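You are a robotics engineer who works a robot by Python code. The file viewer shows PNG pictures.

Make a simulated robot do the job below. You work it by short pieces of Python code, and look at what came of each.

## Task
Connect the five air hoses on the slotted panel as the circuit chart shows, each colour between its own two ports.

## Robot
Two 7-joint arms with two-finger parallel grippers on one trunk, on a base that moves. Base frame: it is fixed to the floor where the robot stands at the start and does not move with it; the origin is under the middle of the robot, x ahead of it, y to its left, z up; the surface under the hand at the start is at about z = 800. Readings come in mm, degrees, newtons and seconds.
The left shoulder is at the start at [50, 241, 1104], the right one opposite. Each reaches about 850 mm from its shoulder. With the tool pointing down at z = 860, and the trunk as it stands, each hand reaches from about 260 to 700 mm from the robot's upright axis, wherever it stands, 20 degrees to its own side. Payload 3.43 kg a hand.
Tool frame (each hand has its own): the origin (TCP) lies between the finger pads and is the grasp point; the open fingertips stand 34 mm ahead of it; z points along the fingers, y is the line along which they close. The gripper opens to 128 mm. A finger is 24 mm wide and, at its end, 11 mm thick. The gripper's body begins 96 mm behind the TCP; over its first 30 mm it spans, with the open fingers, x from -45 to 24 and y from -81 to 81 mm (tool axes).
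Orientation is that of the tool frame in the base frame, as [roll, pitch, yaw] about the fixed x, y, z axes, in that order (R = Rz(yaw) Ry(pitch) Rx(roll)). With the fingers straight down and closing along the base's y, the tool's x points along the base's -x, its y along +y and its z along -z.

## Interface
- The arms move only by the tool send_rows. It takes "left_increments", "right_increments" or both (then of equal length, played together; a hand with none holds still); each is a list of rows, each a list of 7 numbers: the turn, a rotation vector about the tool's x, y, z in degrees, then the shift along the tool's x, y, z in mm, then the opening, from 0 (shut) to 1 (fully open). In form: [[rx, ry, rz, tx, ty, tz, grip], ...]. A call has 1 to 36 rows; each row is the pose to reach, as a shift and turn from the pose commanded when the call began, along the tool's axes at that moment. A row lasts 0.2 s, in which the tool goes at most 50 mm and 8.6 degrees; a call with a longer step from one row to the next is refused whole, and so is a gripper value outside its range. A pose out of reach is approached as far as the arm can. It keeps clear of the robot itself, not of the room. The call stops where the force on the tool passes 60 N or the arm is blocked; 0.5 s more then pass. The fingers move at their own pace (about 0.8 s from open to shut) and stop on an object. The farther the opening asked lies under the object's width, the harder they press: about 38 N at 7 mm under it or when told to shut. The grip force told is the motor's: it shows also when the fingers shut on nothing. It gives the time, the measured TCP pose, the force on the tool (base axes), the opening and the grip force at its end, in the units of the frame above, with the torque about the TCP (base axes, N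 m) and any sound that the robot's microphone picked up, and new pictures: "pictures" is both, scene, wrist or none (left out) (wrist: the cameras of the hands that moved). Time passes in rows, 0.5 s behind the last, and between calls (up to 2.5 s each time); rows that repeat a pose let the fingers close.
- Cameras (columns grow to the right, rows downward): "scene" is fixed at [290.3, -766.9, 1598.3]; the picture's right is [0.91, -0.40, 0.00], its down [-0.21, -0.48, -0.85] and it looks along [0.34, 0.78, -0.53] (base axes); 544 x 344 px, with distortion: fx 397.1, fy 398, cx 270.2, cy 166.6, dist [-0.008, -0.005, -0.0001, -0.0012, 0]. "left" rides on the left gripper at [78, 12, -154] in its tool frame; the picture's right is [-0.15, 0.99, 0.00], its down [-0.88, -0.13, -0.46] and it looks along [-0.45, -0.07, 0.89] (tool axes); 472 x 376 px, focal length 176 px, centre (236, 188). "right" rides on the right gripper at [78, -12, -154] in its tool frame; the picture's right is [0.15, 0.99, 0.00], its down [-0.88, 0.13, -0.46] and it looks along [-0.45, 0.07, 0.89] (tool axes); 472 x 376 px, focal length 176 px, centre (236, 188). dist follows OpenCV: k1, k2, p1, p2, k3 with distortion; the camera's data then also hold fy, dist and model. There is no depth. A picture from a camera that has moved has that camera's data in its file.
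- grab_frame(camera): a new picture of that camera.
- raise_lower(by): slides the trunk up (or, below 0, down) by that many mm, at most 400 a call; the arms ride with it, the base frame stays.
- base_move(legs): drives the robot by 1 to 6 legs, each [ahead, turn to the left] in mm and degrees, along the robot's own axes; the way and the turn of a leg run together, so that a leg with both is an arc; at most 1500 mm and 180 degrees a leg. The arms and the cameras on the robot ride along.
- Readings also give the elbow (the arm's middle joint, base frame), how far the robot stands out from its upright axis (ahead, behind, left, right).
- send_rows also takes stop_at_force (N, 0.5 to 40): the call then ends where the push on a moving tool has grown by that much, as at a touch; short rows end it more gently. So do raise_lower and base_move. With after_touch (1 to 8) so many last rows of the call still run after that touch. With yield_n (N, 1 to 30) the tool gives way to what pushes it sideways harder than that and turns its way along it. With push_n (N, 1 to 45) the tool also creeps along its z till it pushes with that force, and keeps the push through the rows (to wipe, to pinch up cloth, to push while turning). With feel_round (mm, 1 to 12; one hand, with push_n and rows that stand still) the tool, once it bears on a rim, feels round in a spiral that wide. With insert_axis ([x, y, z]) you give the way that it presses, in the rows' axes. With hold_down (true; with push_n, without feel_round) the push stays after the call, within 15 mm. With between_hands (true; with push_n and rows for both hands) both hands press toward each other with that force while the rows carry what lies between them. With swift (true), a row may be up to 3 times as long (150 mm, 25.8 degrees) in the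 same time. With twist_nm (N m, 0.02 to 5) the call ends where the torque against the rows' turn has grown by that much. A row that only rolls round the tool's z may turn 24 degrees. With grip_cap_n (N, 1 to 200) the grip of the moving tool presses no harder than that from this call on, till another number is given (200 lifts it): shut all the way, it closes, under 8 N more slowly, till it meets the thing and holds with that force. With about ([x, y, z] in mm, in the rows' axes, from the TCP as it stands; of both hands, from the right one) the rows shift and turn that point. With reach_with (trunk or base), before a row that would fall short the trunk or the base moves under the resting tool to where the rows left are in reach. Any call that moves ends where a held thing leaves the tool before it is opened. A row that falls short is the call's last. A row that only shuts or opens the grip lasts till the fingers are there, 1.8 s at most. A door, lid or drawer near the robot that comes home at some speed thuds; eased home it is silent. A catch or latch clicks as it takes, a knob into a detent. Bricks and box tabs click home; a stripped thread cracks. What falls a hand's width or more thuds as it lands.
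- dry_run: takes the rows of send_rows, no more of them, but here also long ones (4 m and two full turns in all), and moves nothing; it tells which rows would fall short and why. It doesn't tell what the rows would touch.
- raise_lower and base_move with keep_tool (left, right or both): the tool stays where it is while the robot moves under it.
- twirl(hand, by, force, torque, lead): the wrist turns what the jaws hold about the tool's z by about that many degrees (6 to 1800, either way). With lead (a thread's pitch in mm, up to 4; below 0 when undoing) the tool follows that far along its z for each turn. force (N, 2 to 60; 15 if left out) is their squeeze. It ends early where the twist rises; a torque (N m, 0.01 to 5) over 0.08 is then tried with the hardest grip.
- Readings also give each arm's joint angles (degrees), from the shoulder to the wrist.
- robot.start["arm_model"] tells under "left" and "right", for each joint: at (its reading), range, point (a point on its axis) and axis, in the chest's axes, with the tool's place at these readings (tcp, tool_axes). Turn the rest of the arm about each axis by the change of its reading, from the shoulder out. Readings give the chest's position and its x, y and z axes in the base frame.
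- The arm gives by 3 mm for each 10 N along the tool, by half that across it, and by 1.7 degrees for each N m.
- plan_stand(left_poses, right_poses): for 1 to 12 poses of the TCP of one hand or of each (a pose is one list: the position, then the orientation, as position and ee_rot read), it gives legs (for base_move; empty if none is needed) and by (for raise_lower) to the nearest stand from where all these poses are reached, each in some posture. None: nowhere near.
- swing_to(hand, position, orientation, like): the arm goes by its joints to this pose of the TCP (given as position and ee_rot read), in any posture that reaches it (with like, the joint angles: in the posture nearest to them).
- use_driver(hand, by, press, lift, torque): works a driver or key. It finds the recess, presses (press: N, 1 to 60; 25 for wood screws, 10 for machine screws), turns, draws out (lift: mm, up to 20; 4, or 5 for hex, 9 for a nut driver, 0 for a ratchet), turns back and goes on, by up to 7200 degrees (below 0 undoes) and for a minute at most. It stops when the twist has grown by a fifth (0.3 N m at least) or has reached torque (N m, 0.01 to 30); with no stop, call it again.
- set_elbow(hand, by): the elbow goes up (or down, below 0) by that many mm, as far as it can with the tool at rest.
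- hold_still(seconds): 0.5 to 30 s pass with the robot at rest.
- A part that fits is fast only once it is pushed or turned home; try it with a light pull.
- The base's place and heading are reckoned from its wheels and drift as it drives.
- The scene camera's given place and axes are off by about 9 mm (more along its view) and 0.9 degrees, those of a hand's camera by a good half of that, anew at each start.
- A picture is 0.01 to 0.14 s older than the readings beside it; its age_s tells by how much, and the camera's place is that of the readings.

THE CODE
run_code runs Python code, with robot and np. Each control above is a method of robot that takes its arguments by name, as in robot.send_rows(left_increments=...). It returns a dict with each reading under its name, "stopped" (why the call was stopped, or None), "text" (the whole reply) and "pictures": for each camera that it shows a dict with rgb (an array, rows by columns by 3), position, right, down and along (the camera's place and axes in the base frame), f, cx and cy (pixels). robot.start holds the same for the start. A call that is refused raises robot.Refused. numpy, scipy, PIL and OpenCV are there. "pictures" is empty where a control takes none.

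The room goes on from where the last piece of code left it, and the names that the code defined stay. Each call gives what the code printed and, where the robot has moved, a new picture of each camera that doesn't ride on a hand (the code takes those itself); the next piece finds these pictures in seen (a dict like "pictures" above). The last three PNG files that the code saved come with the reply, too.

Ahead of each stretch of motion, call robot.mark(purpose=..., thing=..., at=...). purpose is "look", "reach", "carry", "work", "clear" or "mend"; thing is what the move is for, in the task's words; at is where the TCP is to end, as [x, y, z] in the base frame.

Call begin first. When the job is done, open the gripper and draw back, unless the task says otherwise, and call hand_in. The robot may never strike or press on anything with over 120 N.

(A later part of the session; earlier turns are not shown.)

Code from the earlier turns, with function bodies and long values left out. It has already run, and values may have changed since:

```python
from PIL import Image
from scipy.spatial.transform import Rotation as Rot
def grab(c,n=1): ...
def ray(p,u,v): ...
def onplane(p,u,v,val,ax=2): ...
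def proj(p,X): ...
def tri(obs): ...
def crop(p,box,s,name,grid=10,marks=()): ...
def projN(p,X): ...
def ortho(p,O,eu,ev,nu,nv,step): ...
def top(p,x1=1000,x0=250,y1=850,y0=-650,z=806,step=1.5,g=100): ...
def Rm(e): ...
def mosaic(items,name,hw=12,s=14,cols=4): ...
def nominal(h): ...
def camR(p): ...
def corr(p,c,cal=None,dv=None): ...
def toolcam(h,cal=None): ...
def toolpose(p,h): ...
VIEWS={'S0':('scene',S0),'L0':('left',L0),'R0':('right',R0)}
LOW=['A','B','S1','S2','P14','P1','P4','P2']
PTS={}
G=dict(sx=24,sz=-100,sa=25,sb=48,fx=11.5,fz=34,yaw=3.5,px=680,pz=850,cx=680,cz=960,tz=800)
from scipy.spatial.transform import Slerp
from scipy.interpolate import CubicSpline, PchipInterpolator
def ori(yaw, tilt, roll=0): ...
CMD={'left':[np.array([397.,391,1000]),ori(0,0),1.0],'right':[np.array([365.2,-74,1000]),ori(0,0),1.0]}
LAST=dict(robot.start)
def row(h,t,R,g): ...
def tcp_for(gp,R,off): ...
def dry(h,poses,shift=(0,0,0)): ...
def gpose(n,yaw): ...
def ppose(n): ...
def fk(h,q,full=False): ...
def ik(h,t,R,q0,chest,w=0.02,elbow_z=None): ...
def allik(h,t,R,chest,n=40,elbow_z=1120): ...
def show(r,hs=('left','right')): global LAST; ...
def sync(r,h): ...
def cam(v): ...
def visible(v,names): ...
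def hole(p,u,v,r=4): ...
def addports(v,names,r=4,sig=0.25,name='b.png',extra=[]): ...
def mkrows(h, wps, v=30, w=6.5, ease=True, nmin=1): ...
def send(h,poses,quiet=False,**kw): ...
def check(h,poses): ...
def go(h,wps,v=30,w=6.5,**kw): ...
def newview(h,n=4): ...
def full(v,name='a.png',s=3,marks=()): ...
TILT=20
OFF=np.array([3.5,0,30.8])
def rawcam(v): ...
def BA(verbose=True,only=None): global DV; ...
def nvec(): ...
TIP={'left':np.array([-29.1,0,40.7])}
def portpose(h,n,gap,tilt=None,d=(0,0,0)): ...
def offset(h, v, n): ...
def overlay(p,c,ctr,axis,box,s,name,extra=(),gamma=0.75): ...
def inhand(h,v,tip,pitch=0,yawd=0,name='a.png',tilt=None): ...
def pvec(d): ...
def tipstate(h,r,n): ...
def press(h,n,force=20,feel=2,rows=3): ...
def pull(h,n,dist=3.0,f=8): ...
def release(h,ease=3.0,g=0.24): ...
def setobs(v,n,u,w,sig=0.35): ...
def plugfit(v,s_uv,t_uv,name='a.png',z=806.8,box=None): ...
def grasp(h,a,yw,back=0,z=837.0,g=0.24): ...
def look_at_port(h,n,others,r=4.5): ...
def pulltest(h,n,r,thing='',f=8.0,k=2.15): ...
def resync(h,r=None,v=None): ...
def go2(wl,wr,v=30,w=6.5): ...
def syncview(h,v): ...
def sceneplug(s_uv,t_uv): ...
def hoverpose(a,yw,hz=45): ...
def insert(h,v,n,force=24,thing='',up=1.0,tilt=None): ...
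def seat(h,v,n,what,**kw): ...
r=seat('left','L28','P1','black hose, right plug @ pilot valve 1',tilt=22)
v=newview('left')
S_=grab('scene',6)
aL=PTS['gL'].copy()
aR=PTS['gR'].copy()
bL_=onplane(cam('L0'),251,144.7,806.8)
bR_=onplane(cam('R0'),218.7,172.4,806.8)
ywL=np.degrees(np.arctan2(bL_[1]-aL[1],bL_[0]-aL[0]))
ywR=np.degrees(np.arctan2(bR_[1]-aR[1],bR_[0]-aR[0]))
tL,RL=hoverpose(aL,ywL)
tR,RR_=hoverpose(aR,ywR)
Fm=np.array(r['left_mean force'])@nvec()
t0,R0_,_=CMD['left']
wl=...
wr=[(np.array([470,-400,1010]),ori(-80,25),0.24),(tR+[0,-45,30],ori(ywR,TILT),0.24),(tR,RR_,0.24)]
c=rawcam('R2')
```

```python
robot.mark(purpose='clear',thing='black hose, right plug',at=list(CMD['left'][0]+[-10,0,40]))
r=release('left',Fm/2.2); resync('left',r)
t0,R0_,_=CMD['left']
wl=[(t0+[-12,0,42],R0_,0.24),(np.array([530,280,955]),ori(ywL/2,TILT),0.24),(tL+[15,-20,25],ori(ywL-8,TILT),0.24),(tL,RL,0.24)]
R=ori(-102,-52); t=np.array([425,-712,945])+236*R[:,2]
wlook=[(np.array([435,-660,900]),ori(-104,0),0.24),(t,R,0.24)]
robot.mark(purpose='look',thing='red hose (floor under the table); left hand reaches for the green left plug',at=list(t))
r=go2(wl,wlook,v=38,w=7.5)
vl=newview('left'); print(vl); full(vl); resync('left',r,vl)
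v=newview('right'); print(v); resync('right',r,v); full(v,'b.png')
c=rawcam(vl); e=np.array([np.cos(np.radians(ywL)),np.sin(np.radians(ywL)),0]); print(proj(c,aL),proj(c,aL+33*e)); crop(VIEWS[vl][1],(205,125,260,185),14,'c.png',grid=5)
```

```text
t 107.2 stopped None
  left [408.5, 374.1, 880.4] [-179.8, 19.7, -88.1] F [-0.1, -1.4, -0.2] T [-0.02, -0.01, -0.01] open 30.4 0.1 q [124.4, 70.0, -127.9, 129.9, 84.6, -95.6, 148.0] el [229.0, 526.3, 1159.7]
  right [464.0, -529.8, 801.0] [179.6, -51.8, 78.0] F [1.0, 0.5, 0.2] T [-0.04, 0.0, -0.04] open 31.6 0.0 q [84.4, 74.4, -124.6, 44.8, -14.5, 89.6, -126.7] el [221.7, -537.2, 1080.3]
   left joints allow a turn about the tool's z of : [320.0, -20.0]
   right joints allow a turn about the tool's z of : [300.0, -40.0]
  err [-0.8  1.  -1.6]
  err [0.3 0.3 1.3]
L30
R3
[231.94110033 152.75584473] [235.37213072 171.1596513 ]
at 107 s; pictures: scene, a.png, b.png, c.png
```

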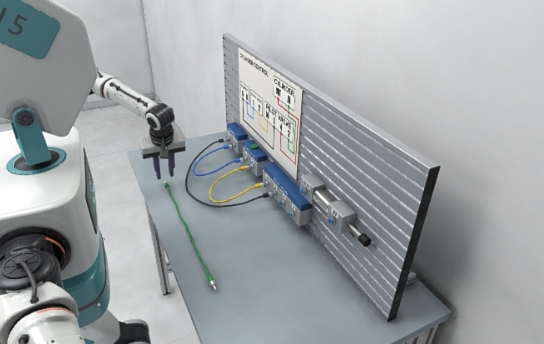

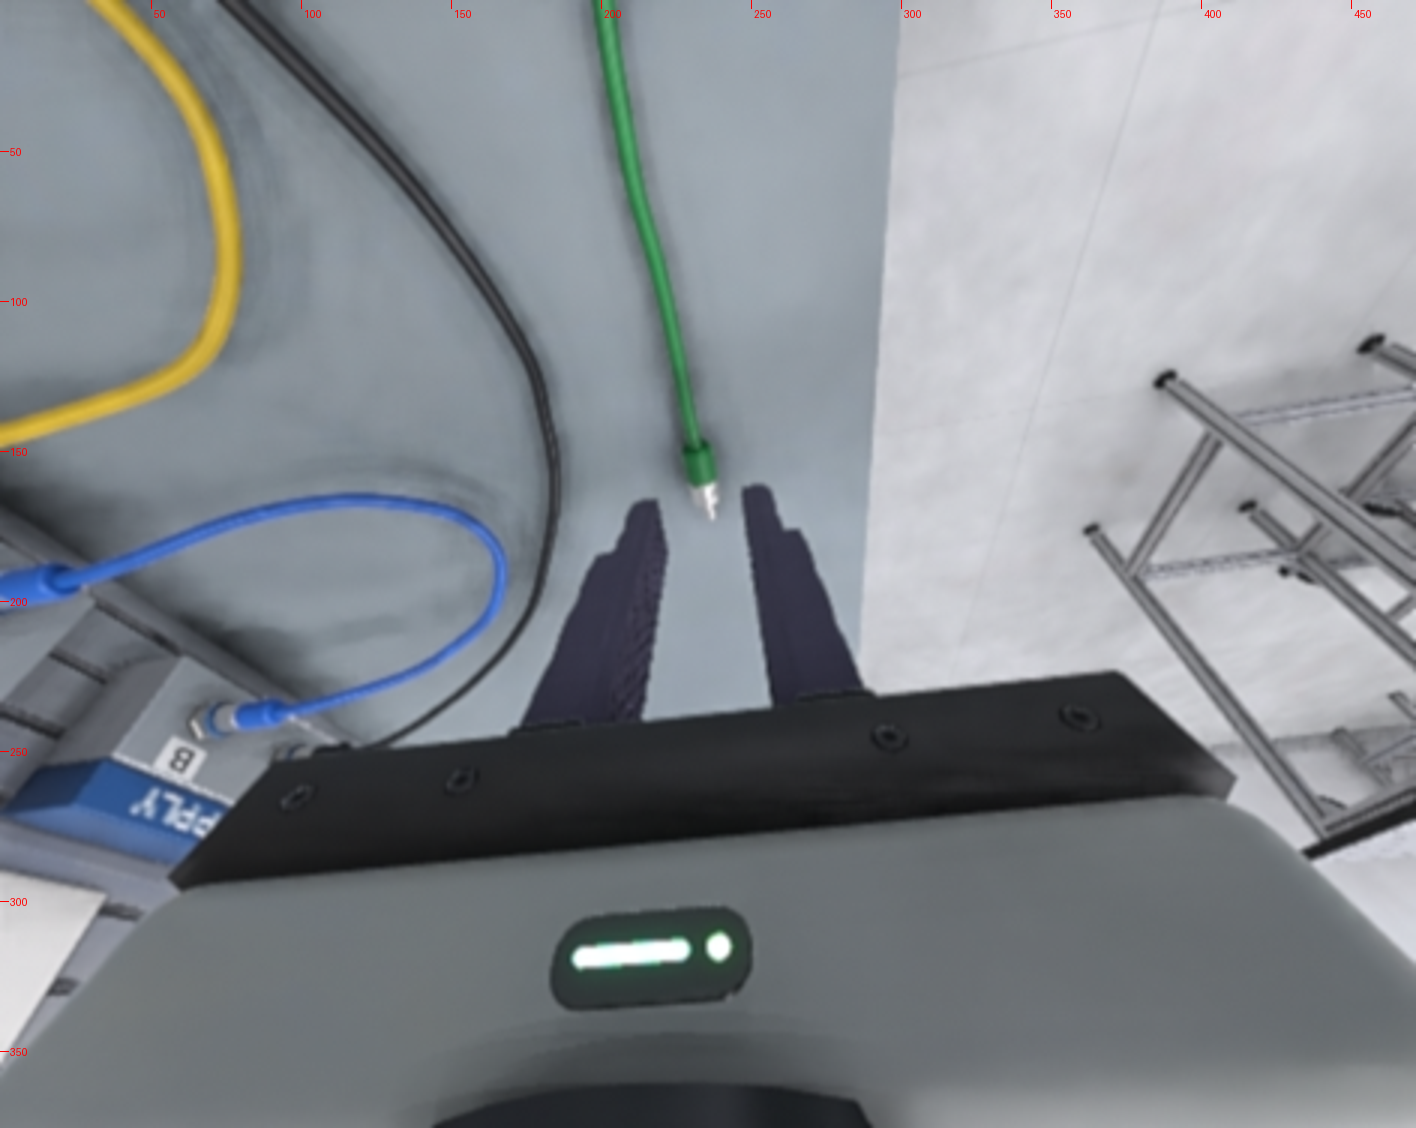

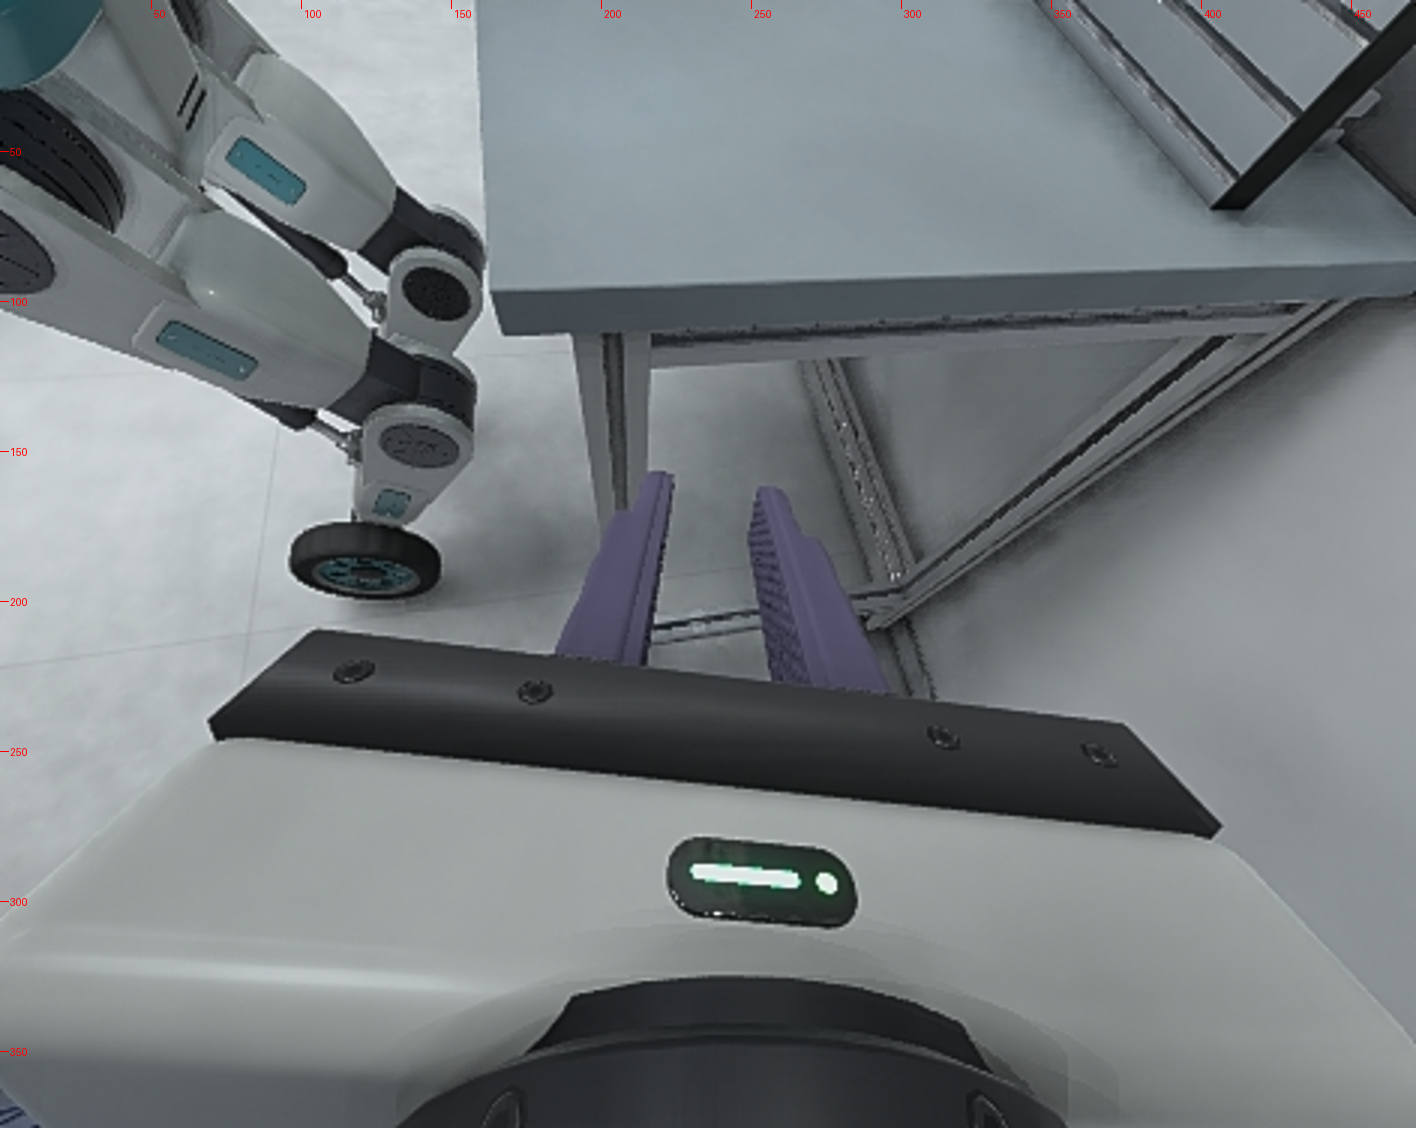

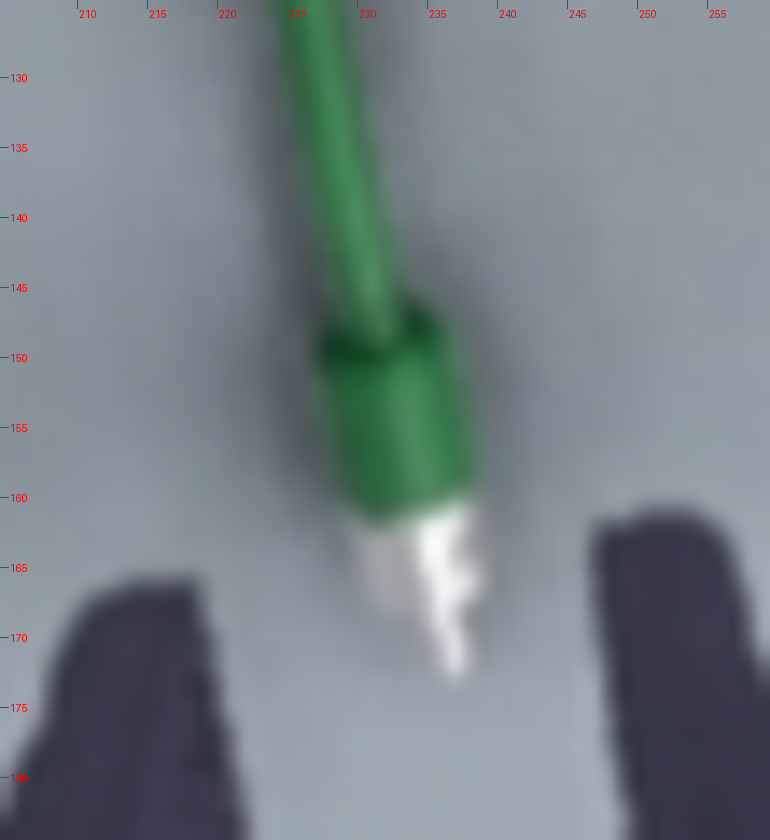

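```python
robot.mark(purpose='reach',thing='green hose, right plug',at=list(tcp_for(aR,RR_,OFF)))
wr=[(np.array([468,-505,890]),ori(-98,-30),0.24),(np.array([460,-290,935]),ori(-90,3),0.24),(tR+[2,-30,15],ori(ywR,TILT-2),0.24),(tR,RR_,0.24)]
r=go('right',wr,v=40,w=7)
vr=newview('right'); print(vr); resync('right',r,vr); full(vr)
c=rawcam(vr); e=np.array([np.cos(np.radians(ywR)),np.sin(np.radians(ywR)),0]); print(proj(c,aR),proj(c,aR+33*e)); crop(VIEWS[vr][1],(210,120,265,180),14,'c.png',grid=5)
```

```text
t 111.0 stopped None
  right [434.1, -53.0, 881.6] [179.9, 20.0, 95.8] F [-0.4, -0.8, -0.3] T [-0.03, -0.05, -0.02] open 31.6 0.1 q [109.7, 6.3, -109.0, 104.0, -75.5, 89.9, -4.0] el [414.9, -255.8, 1202.4]
   right joints allow a turn about the tool's z of : [190.0, -170.0]
  err [-2.4 -2.1 -0.2] [ 0.  -0.1  0.1] rows 17
R4
[239.60337703 148.07401075] [236.1038277  166.40512281]
at 111 s; pictures: scene, a.png, c.png
```

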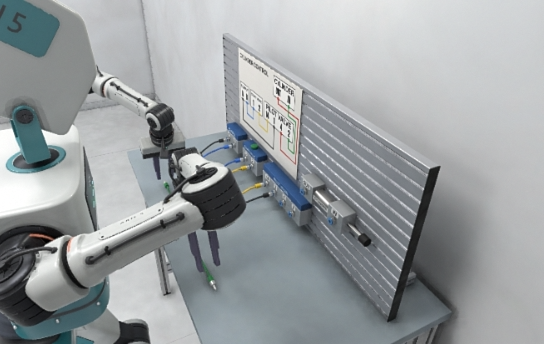

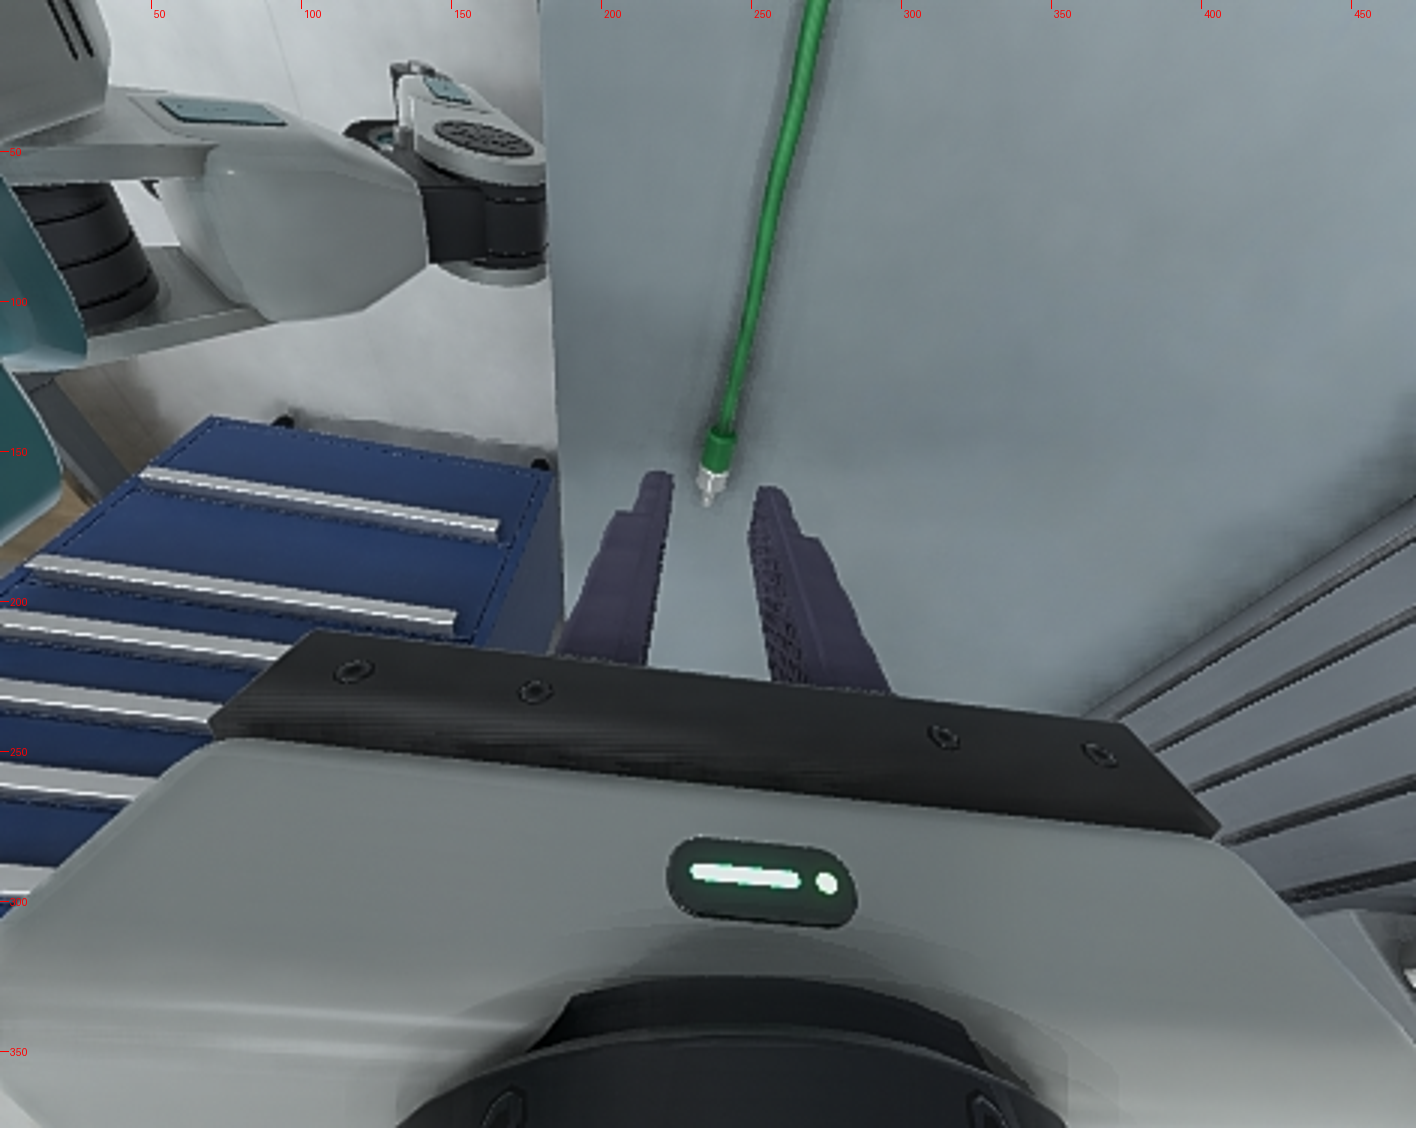

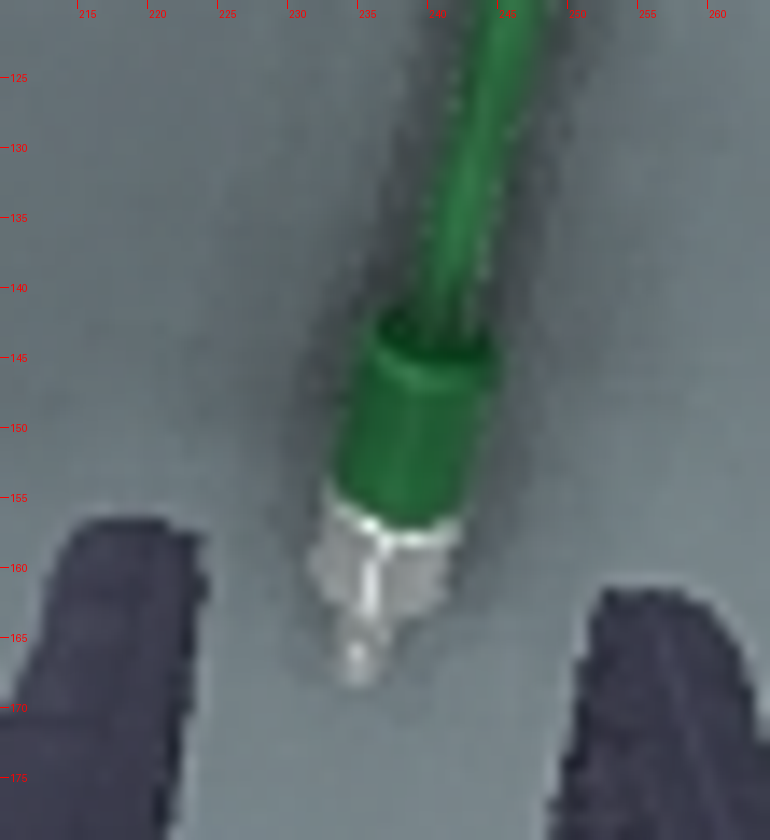

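```python
setobs('R4','gR',239.2,148.8); setobs('L30','gL',232.7,153.5); BA(only=['gL','gR','IN']); print(DV['R4'].round(1),DV['L30'].round(1))
aL,ywL=plugfit('L30',(232.7,153.5),(236.7,171.9),name=None); aR,ywR=plugfit('R4',(239.2,148.8),(235.0,167.3),name=None)
resync('left',LAST); syncview('left','L30'); syncview('right','R4')
def grasp_poses(h,a,yw,back,n,z=837.0,g=0.24):
    R=ori(yw,TILT); e=np.array([np.cos(np.radians(yw)),np.sin(np.radians(yw)),0])
    t=tcp_for(np.array(a)-e*back,R,OFF); t[2]=z
    return mkrows(h,[(t+[0,0,18]-3*e,R,g),(t,R,g)],v=14,nmin=n)+[(t,R,g),(t,R,0.0)]
def send2(pl,pr,**k):
    kw=dict(left_increments=[row('left',*p) for p in pl],right_increments=[row('right',*p) for p in pr])
    d=robot.dry_run(**kw); assert 'every row is in reach' in d['text'], d['text']
    r=robot.send_rows(**kw,**k); show(r)
    for h,p in(('left',pl),('right',pr)):
        CMD[h]=[np.array(p[-1][0]),p[-1][1],p[-1][2]]; print('  err',(np.array(r[h+'_position'])-CMD[h][0]).round(1))
        if r['stopped']: sync(r,h)
    return r
robot.mark(purpose='reach',thing='green hose, both plugs',at=[float(aL[0]),float(aL[1]),837])
r=send2(grasp_poses('left',aL,ywL,1.0,6),grasp_poses('right',aR,ywR,1.0,6))
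vl=newview('left'); vr=newview('right'); print(vl,vr); resync('left',r,vl); resync('right',r,vr)
TIP['left']=np.array([-29.5,-0.7,40.8]); TIP['right']=np.array([-29.5,0,40.8])
inhand('left',vl,TIP['left']); inhand('right',vr,TIP['right'],name='b.png')
```

```text
res left f-- [1.  0.4]
cost 55.1 {'left': array([ 1.65,  1.42, -2.38, -0.22,  0.11, -0.23]), 'right': array([-1.82,  6.45, -5.49, -0.3 ,  0.22, -0.08]), 'scene': array([ 0.06,  4.83,  8.77, -0.62, -0.35, -1.56])}
{'sx': (23.45, 0.89), 'sz': (-106.12, 0.97), 'sa': (28.92, 0.45), 'sb': (52.71, 0.82), 'fx': (11.37, 0.17), 'fz': (32.38, 0.75), 'yaw': (4.03, 0.09), 'px': (706.09, 0.54), 'pz': (859.25, 0.63), 'cx': (706.54, 0.79), 'cz': (974.23, 0.69), 'tz': (800.27, 0.47), 'dx': (0.11, 0.87), 'dy': (0.66, 0.87), 'dth': (-0.02, 0.08)}
gL [408.6 388.5 807. ] [0.5 0.6 0.7]
gR [437.8 -66.3 806.8] [0.6 0.7 0.7]
IN [ 717.  -147.1  974.1] [0.9 1.2 0.7]
[ 0.1  0.4 -0.3  0.  -0.   0. ] [ 0.4 -0.5 -0.3 -0.  -0.  -0. ]
sleeve [408.4 388.9 806.8] len 33.4 yaw 93.5
sleeve [437.8 -66.5 806.8] len 33.7 yaw -86.0
t 113.3 stopped None
  left [409.7, 379.0, 835.9] [179.8, 20.1, -86.6] F [-0.4, 0.1, -0.2] T [-0.01, 0.03, -0.03] open 12.8 38.3 q [111.4, 70.2, -123.8, 127.9, 77.3, -92.3, 150.4] el [237.5, 525.0, 1142.6]
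  right [437.6, -56.1, 836.2] [-179.7, 19.8, 93.9] F [0.5, 0.1, -0.5] T [0.01, -0.04, 0.01] open 12.9 38.1 q [105.5, 5.3, -113.7, 102.6, -79.1, 85.4, -2.2] el [422.5, -251.6, 1178.2]
   left_mean force : [-0.19, 0.31, 0.0]
   right_mean force : [0.08, -0.05, 0.07]
   left joints allow a turn about the tool's z of : [320.0, -20.0]
   right joints allow a turn about the tool's z of : [180.0, -170.0]
  err [ 0.8 -1.6 -1.1]
  err [ 0.4  2.1 -0.8]
L31 R5
at 113 s; pictures: scene, a.png, b.png
```

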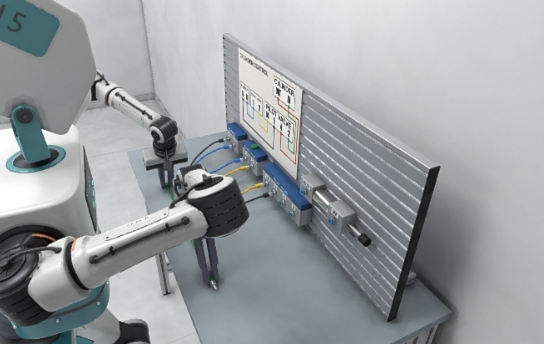

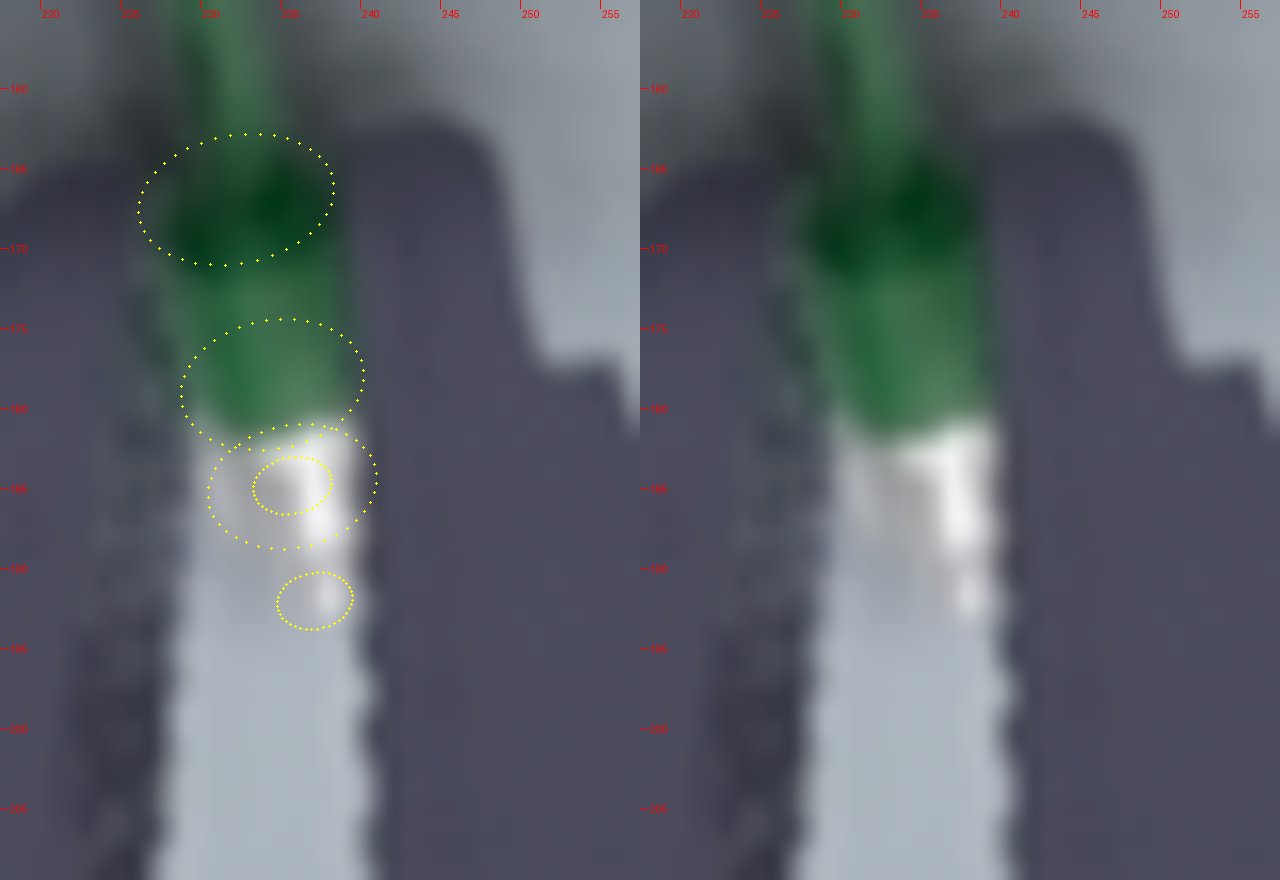

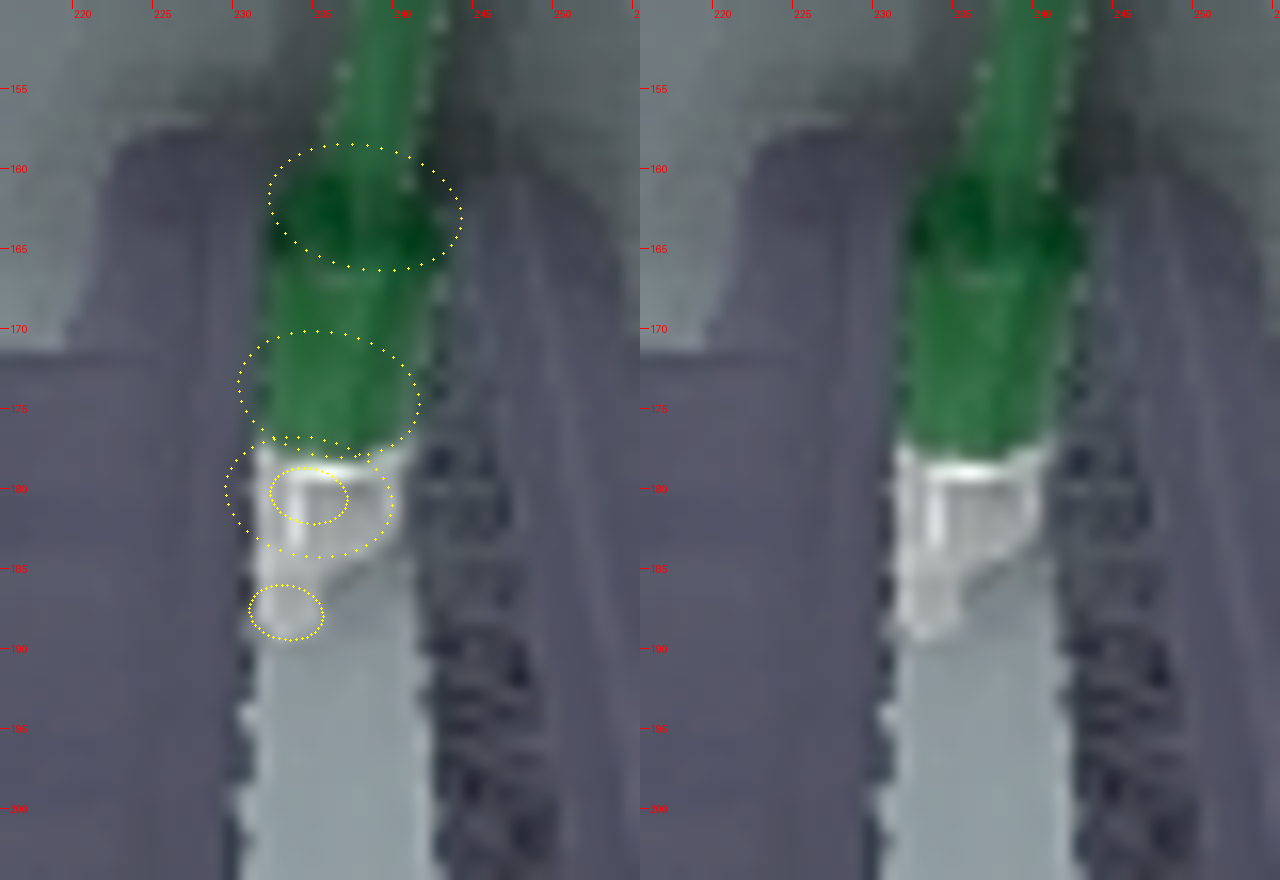

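```python
def timed(h,wps,knots,n):
    P_=np.array([CMD[h][0]]+[w[0] for w in wps]); Rs=np.array([CMD[h][1]]+[w[1] for w in wps]); gs=[CMD[h][2]]+[w[2] for w in wps]
    sp=PchipInterpolator(knots,P_); sl=Slerp(knots,Rot.from_matrix(Rs))
    ww=np.ones(n); ww[0]=0.5; ww[-1]=0.35; ww[-2]=0.7; ss=np.minimum(np.cumsum(ww)/ww.sum(),1)*knots[-1]
    return [(sp(x),sl(x).as_matrix(),float(np.interp(x,knots,gs))) for x in ss]
TIP['left']=np.array([-30.0,-0.6,40.8]); TIP['right']=np.array([-29.9,0.1,40.8])
def sp_(p,yw): R=ori(yw,TILT); return (tcp_for(p,R,OFF),R,0)
fl=portpose('left','P2',12,d=(0,0,1.2)); fr=portpose('right','IN',14,d=(0,0,1.2))
wl=[sp_([412,372,850],86),sp_([480,230,905],50),sp_([595,70,885],13),(*fl,0)]
wr=[sp_([442,-68,858],-79),sp_([520,-115,930],-43),sp_([622,-150,972],-5),(*fr,0)]
kn=[0,2.2,7.8,13.4,16.4]
pl=timed('left',wl,kn,19); pr=timed('right',wr,kn,19)
print([int(np.linalg.norm(a[0]-b[0])) for a,b in zip(pl,pr)])
print([int(np.linalg.norm(a[0]+a[1]@[78,11.5,-154]-b[0]-b[1]@[78,-11.5,-154])) for a,b in zip(pl,pr)])
robot.mark(purpose='carry',thing='green hose, plugs to pilot valve 2 and cylinder IN',at=list(portpose('left','P2',-13)[0]))
r=send2(pl,pr)
vl=newview('left'); vr=newview('right'); print(vl,vr)
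inhand('left',vl,TIP['left']); inhand('right',vr,TIP['right'],name='b.png')
W=Image.new('RGB',(944*2,752)); 
for i,v in enumerate((vl,vr)): W.paste(crop(VIEWS[v][1],(0,0,472,376),2,None,grid=50),(944*i,0))
W.save('c.png'); print([x[3] for x in visible(vl,LOW+['IN','OUT'])],[x[3] for x in visible(vr,LOW+['IN','OUT'])])
```

```text
[437, 432, 425, 415, 402, 386, 369, 352, 335, 317, 297, 278, 260, 245, 234, 225, 221, 219, 219]
[186, 183, 179, 177, 174, 171, 170, 170, 172, 177, 182, 189, 197, 208, 220, 223, 229, 236, 239]
t 117.6 stopped None
  left [652.6, 36.6, 888.5] [179.6, 20.2, -175.8] F [0.2, -0.4, 0.0] T [-0.02, 0.02, 0.02] open 12.8 38.1 q [100.8, 12.0, -104.3, 78.4, 83.5, -74.1, 72.7] el [422.7, 287.8, 1153.9]
  right [660.4, -151.2, 1003.6] [179.7, 20.2, -176.0] F [0.1, -0.4, -0.8] T [-0.01, 0.01, -0.01] open 12.7 38.0 q [111.3, 30.3, -99.6, 83.1, -86.9, 79.9, -131.2] el [379.9, -379.1, 1199.1]
   left joints allow a turn about the tool's z of : [240.0, -100.0]
   right joints allow a turn about the tool's z of : [300.0, -40.0]
  err [3.4 0.6 0. ]
  err [-0.7 -0.1  0.1]
L32 R6
['L32 S2 463.2 168.8', 'L32 P14 368.3 180.4', 'L32 P1 323.5 185.9', 'L32 P4 280.0 191.2', 'L32 P2 237.7 196.4', 'L32 IN 49.8 313.3', 'L32 OUT 183.6 301.4'] ['R6 S2 468.2 179.6', 'R6 P14 416.2 171.9', 'R6 P1 389.6 168.0', 'R6 P4 362.4 164.0', 'R6 P2 334.5 159.8', 'R6 IN 232.3 193.9', 'R6 OUT 323.8 205.5']
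at 118 s; pictures: scene, a.png, b.png, c.png
```

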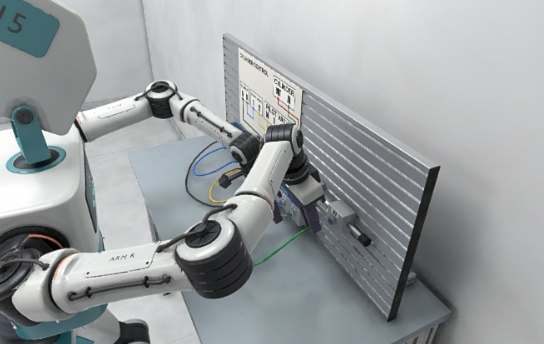

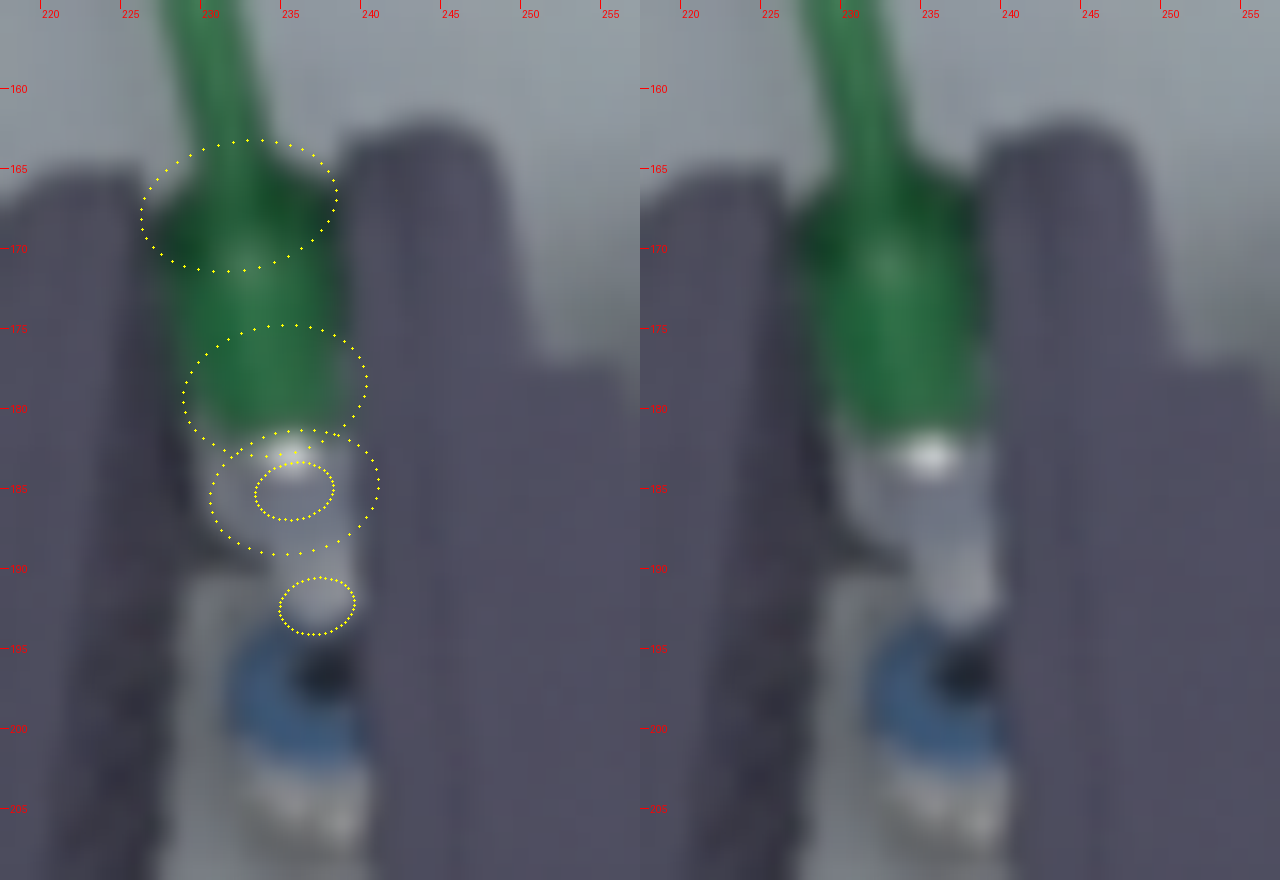

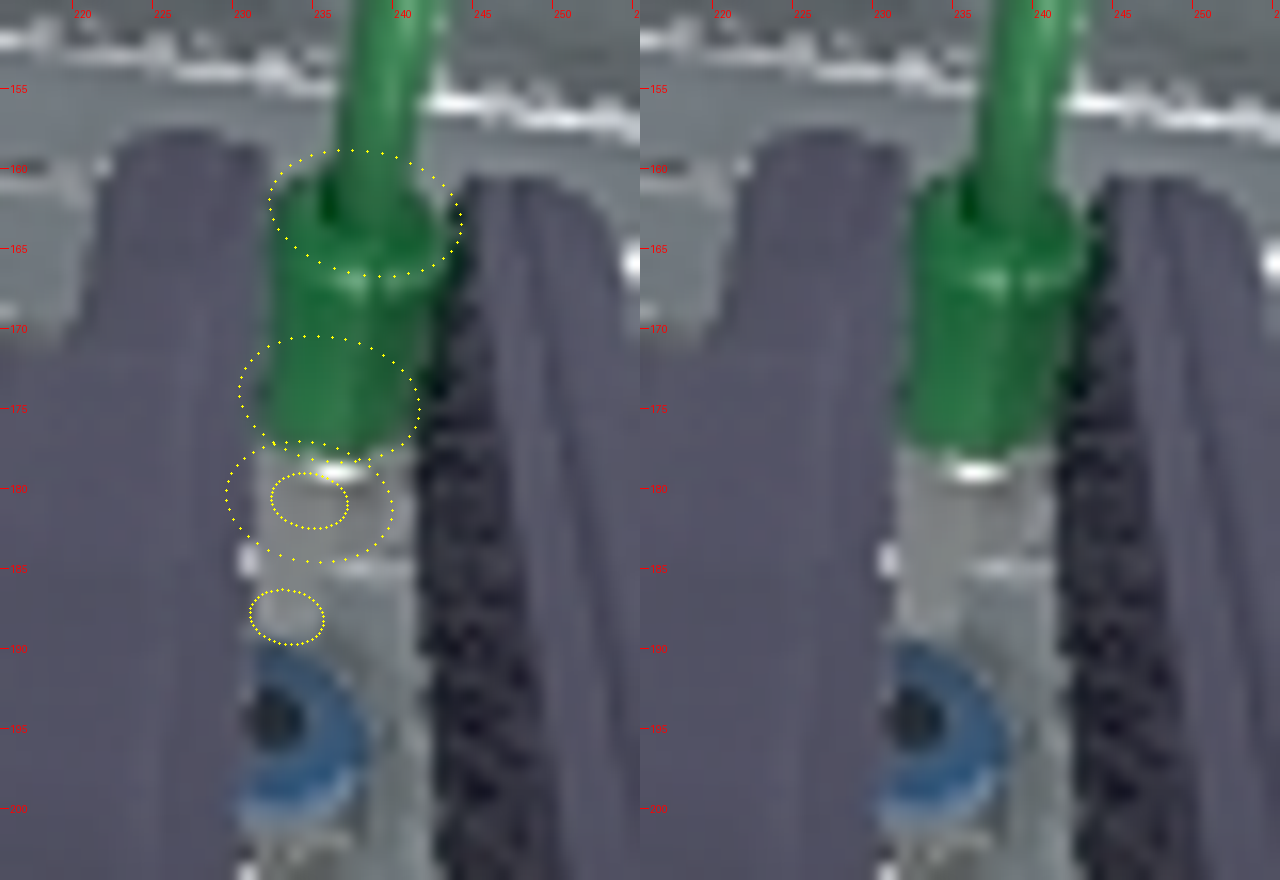

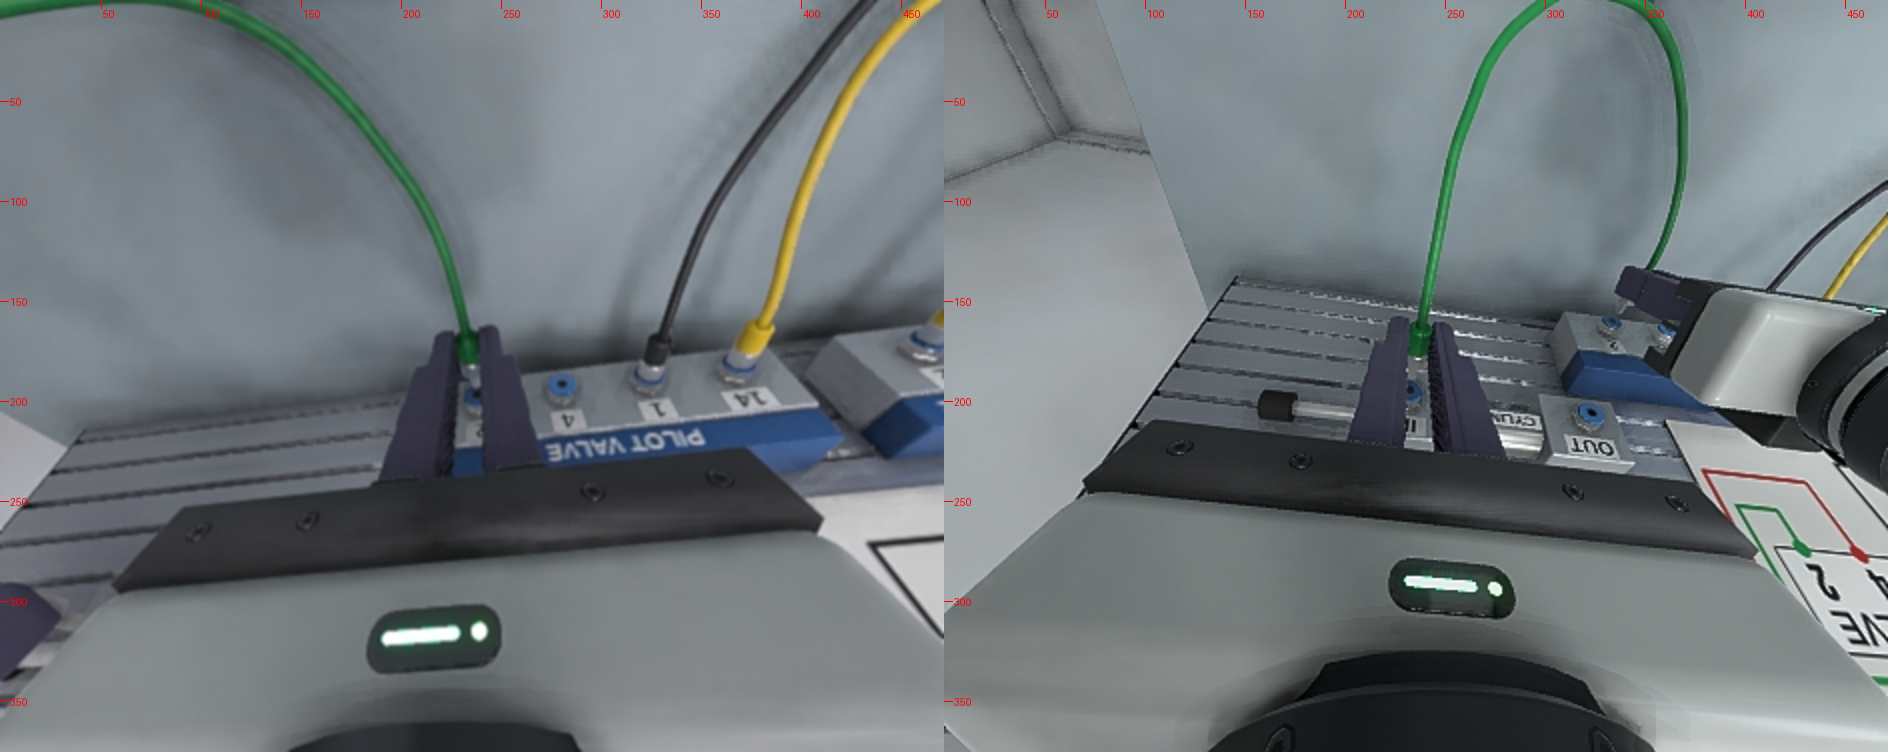

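```python
addports('L32',['P4'],name=None); addports('R6',['OUT','P2'],r=3.5)
setobs('L32','P2',238.0,196.8,0.3); setobs('R6','IN',232.5,194.4,0.3)
BA(only=['P2','IN','OUT'])
TIP['left']=np.array([-30.4,-0.5,41.0]); TIP['right']=np.array([-30.0,0.0,40.8])
dl=offset('left','L32','P2')[0]; print(dl.round(1),DV['L32'].round(1),offset('right','R6','IN')[0].round(1),DV['R6'].round(1))
assert np.abs(dl[1:]).max()<3
r=seat('left','L32','P2','green hose, left plug @ pilot valve 2')
v=newview('left'); print(v); inhand('left',v,TIP['left'])
```

```text
P4 pred-meas [-0.6 -0.3]
OUT pred-meas [ 0.3 -0.4]
P2 pred-meas [ 0.7 -0.2]
  res left f-- [1.  0.3]
cost 56.6 {'left': array([ 1.64,  1.46, -2.45, -0.22,  0.11, -0.25]), 'right': array([-1.87,  6.49, -5.56, -0.3 ,  0.24, -0.08]), 'scene': array([-0.29,  4.17,  8.69, -0.64, -0.34, -1.59])}
{'sx': (23.42, 0.88), 'sz': (-106.17, 0.96), 'sa': (28.93, 0.45), 'sb': (52.73, 0.81), 'fx': (11.37, 0.17), 'fz': (32.32, 0.75), 'yaw': (4.06, 0.09), 'px': (706.27, 0.5), 'pz': (859.32, 0.62), 'cx': (706.56, 0.55), 'cz': (974.46, 0.66), 'tz': (800.29, 0.47), 'dx': (0.21, 0.86), 'dy': (0.66, 0.87), 'dth': (-0.02, 0.08)}
P2 [703.5  39.2 859.2] [0.4 0.4 0.6]
IN [ 717.  -146.3  974.4] [0.7 0.7 0.7]
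OUT [707.7 -16.8 974.6] [0.5 0.6 0.6]
[10.1 -0.3 -1.4] [-0.  -0.5 -0.4 -0.   0.  -0. ] [13.8  0.6 -1.1] [-0.4  0.2 -0.1  0.   0.   0. ]
t 120.5 stopped None
  left [673.6, 37.0, 891.0] [179.7, 18.6, -176.1] F [-22.9, 2.3, 2.7] T [0.09, 0.51, 0.13] open 12.8 38.0 q [99.6, 9.3, -104.0, 69.2, 86.3, -73.9, 65.4] el [426.8, 272.6, 1150.5]
   left joints allow a turn about the tool's z of : [230.0, -110.0]
   heard : snap
  err [-9.3 -1.2  2.6] [ 0.2  1.4 -0.1] rows 13
  tip depth,left,up [12.  -0.4  2.6]  F in,left,up [-22.7   3.9   2.7]
t 121.8 stopped None
  left [673.0, 38.0, 889.8] [-179.9, 20.6, -176.0] F [7.4, 0.1, -1.0] T [0.0, -0.12, -0.03] open 12.8 37.9 q [100.0, 10.9, -104.4, 73.5, 83.7, -72.6, 68.9] el [424.8, 280.4, 1151.9]
   left_mean force : [6.64, 0.75, -1.61]
   right_mean force : [-0.28, 0.27, -0.17]
   left joints allow a turn about the tool's z of : [240.0, -100.0]
  err [4.9 0.8 1.4] [-0.1 -0.6 -0.1] rows 6
  tip depth,left,up [12.4  0.4  2.9]  F in,left,up [ 7.4 -0.4 -1. ]
L33
at 122 s; pictures: scene, b.png, a.png
```

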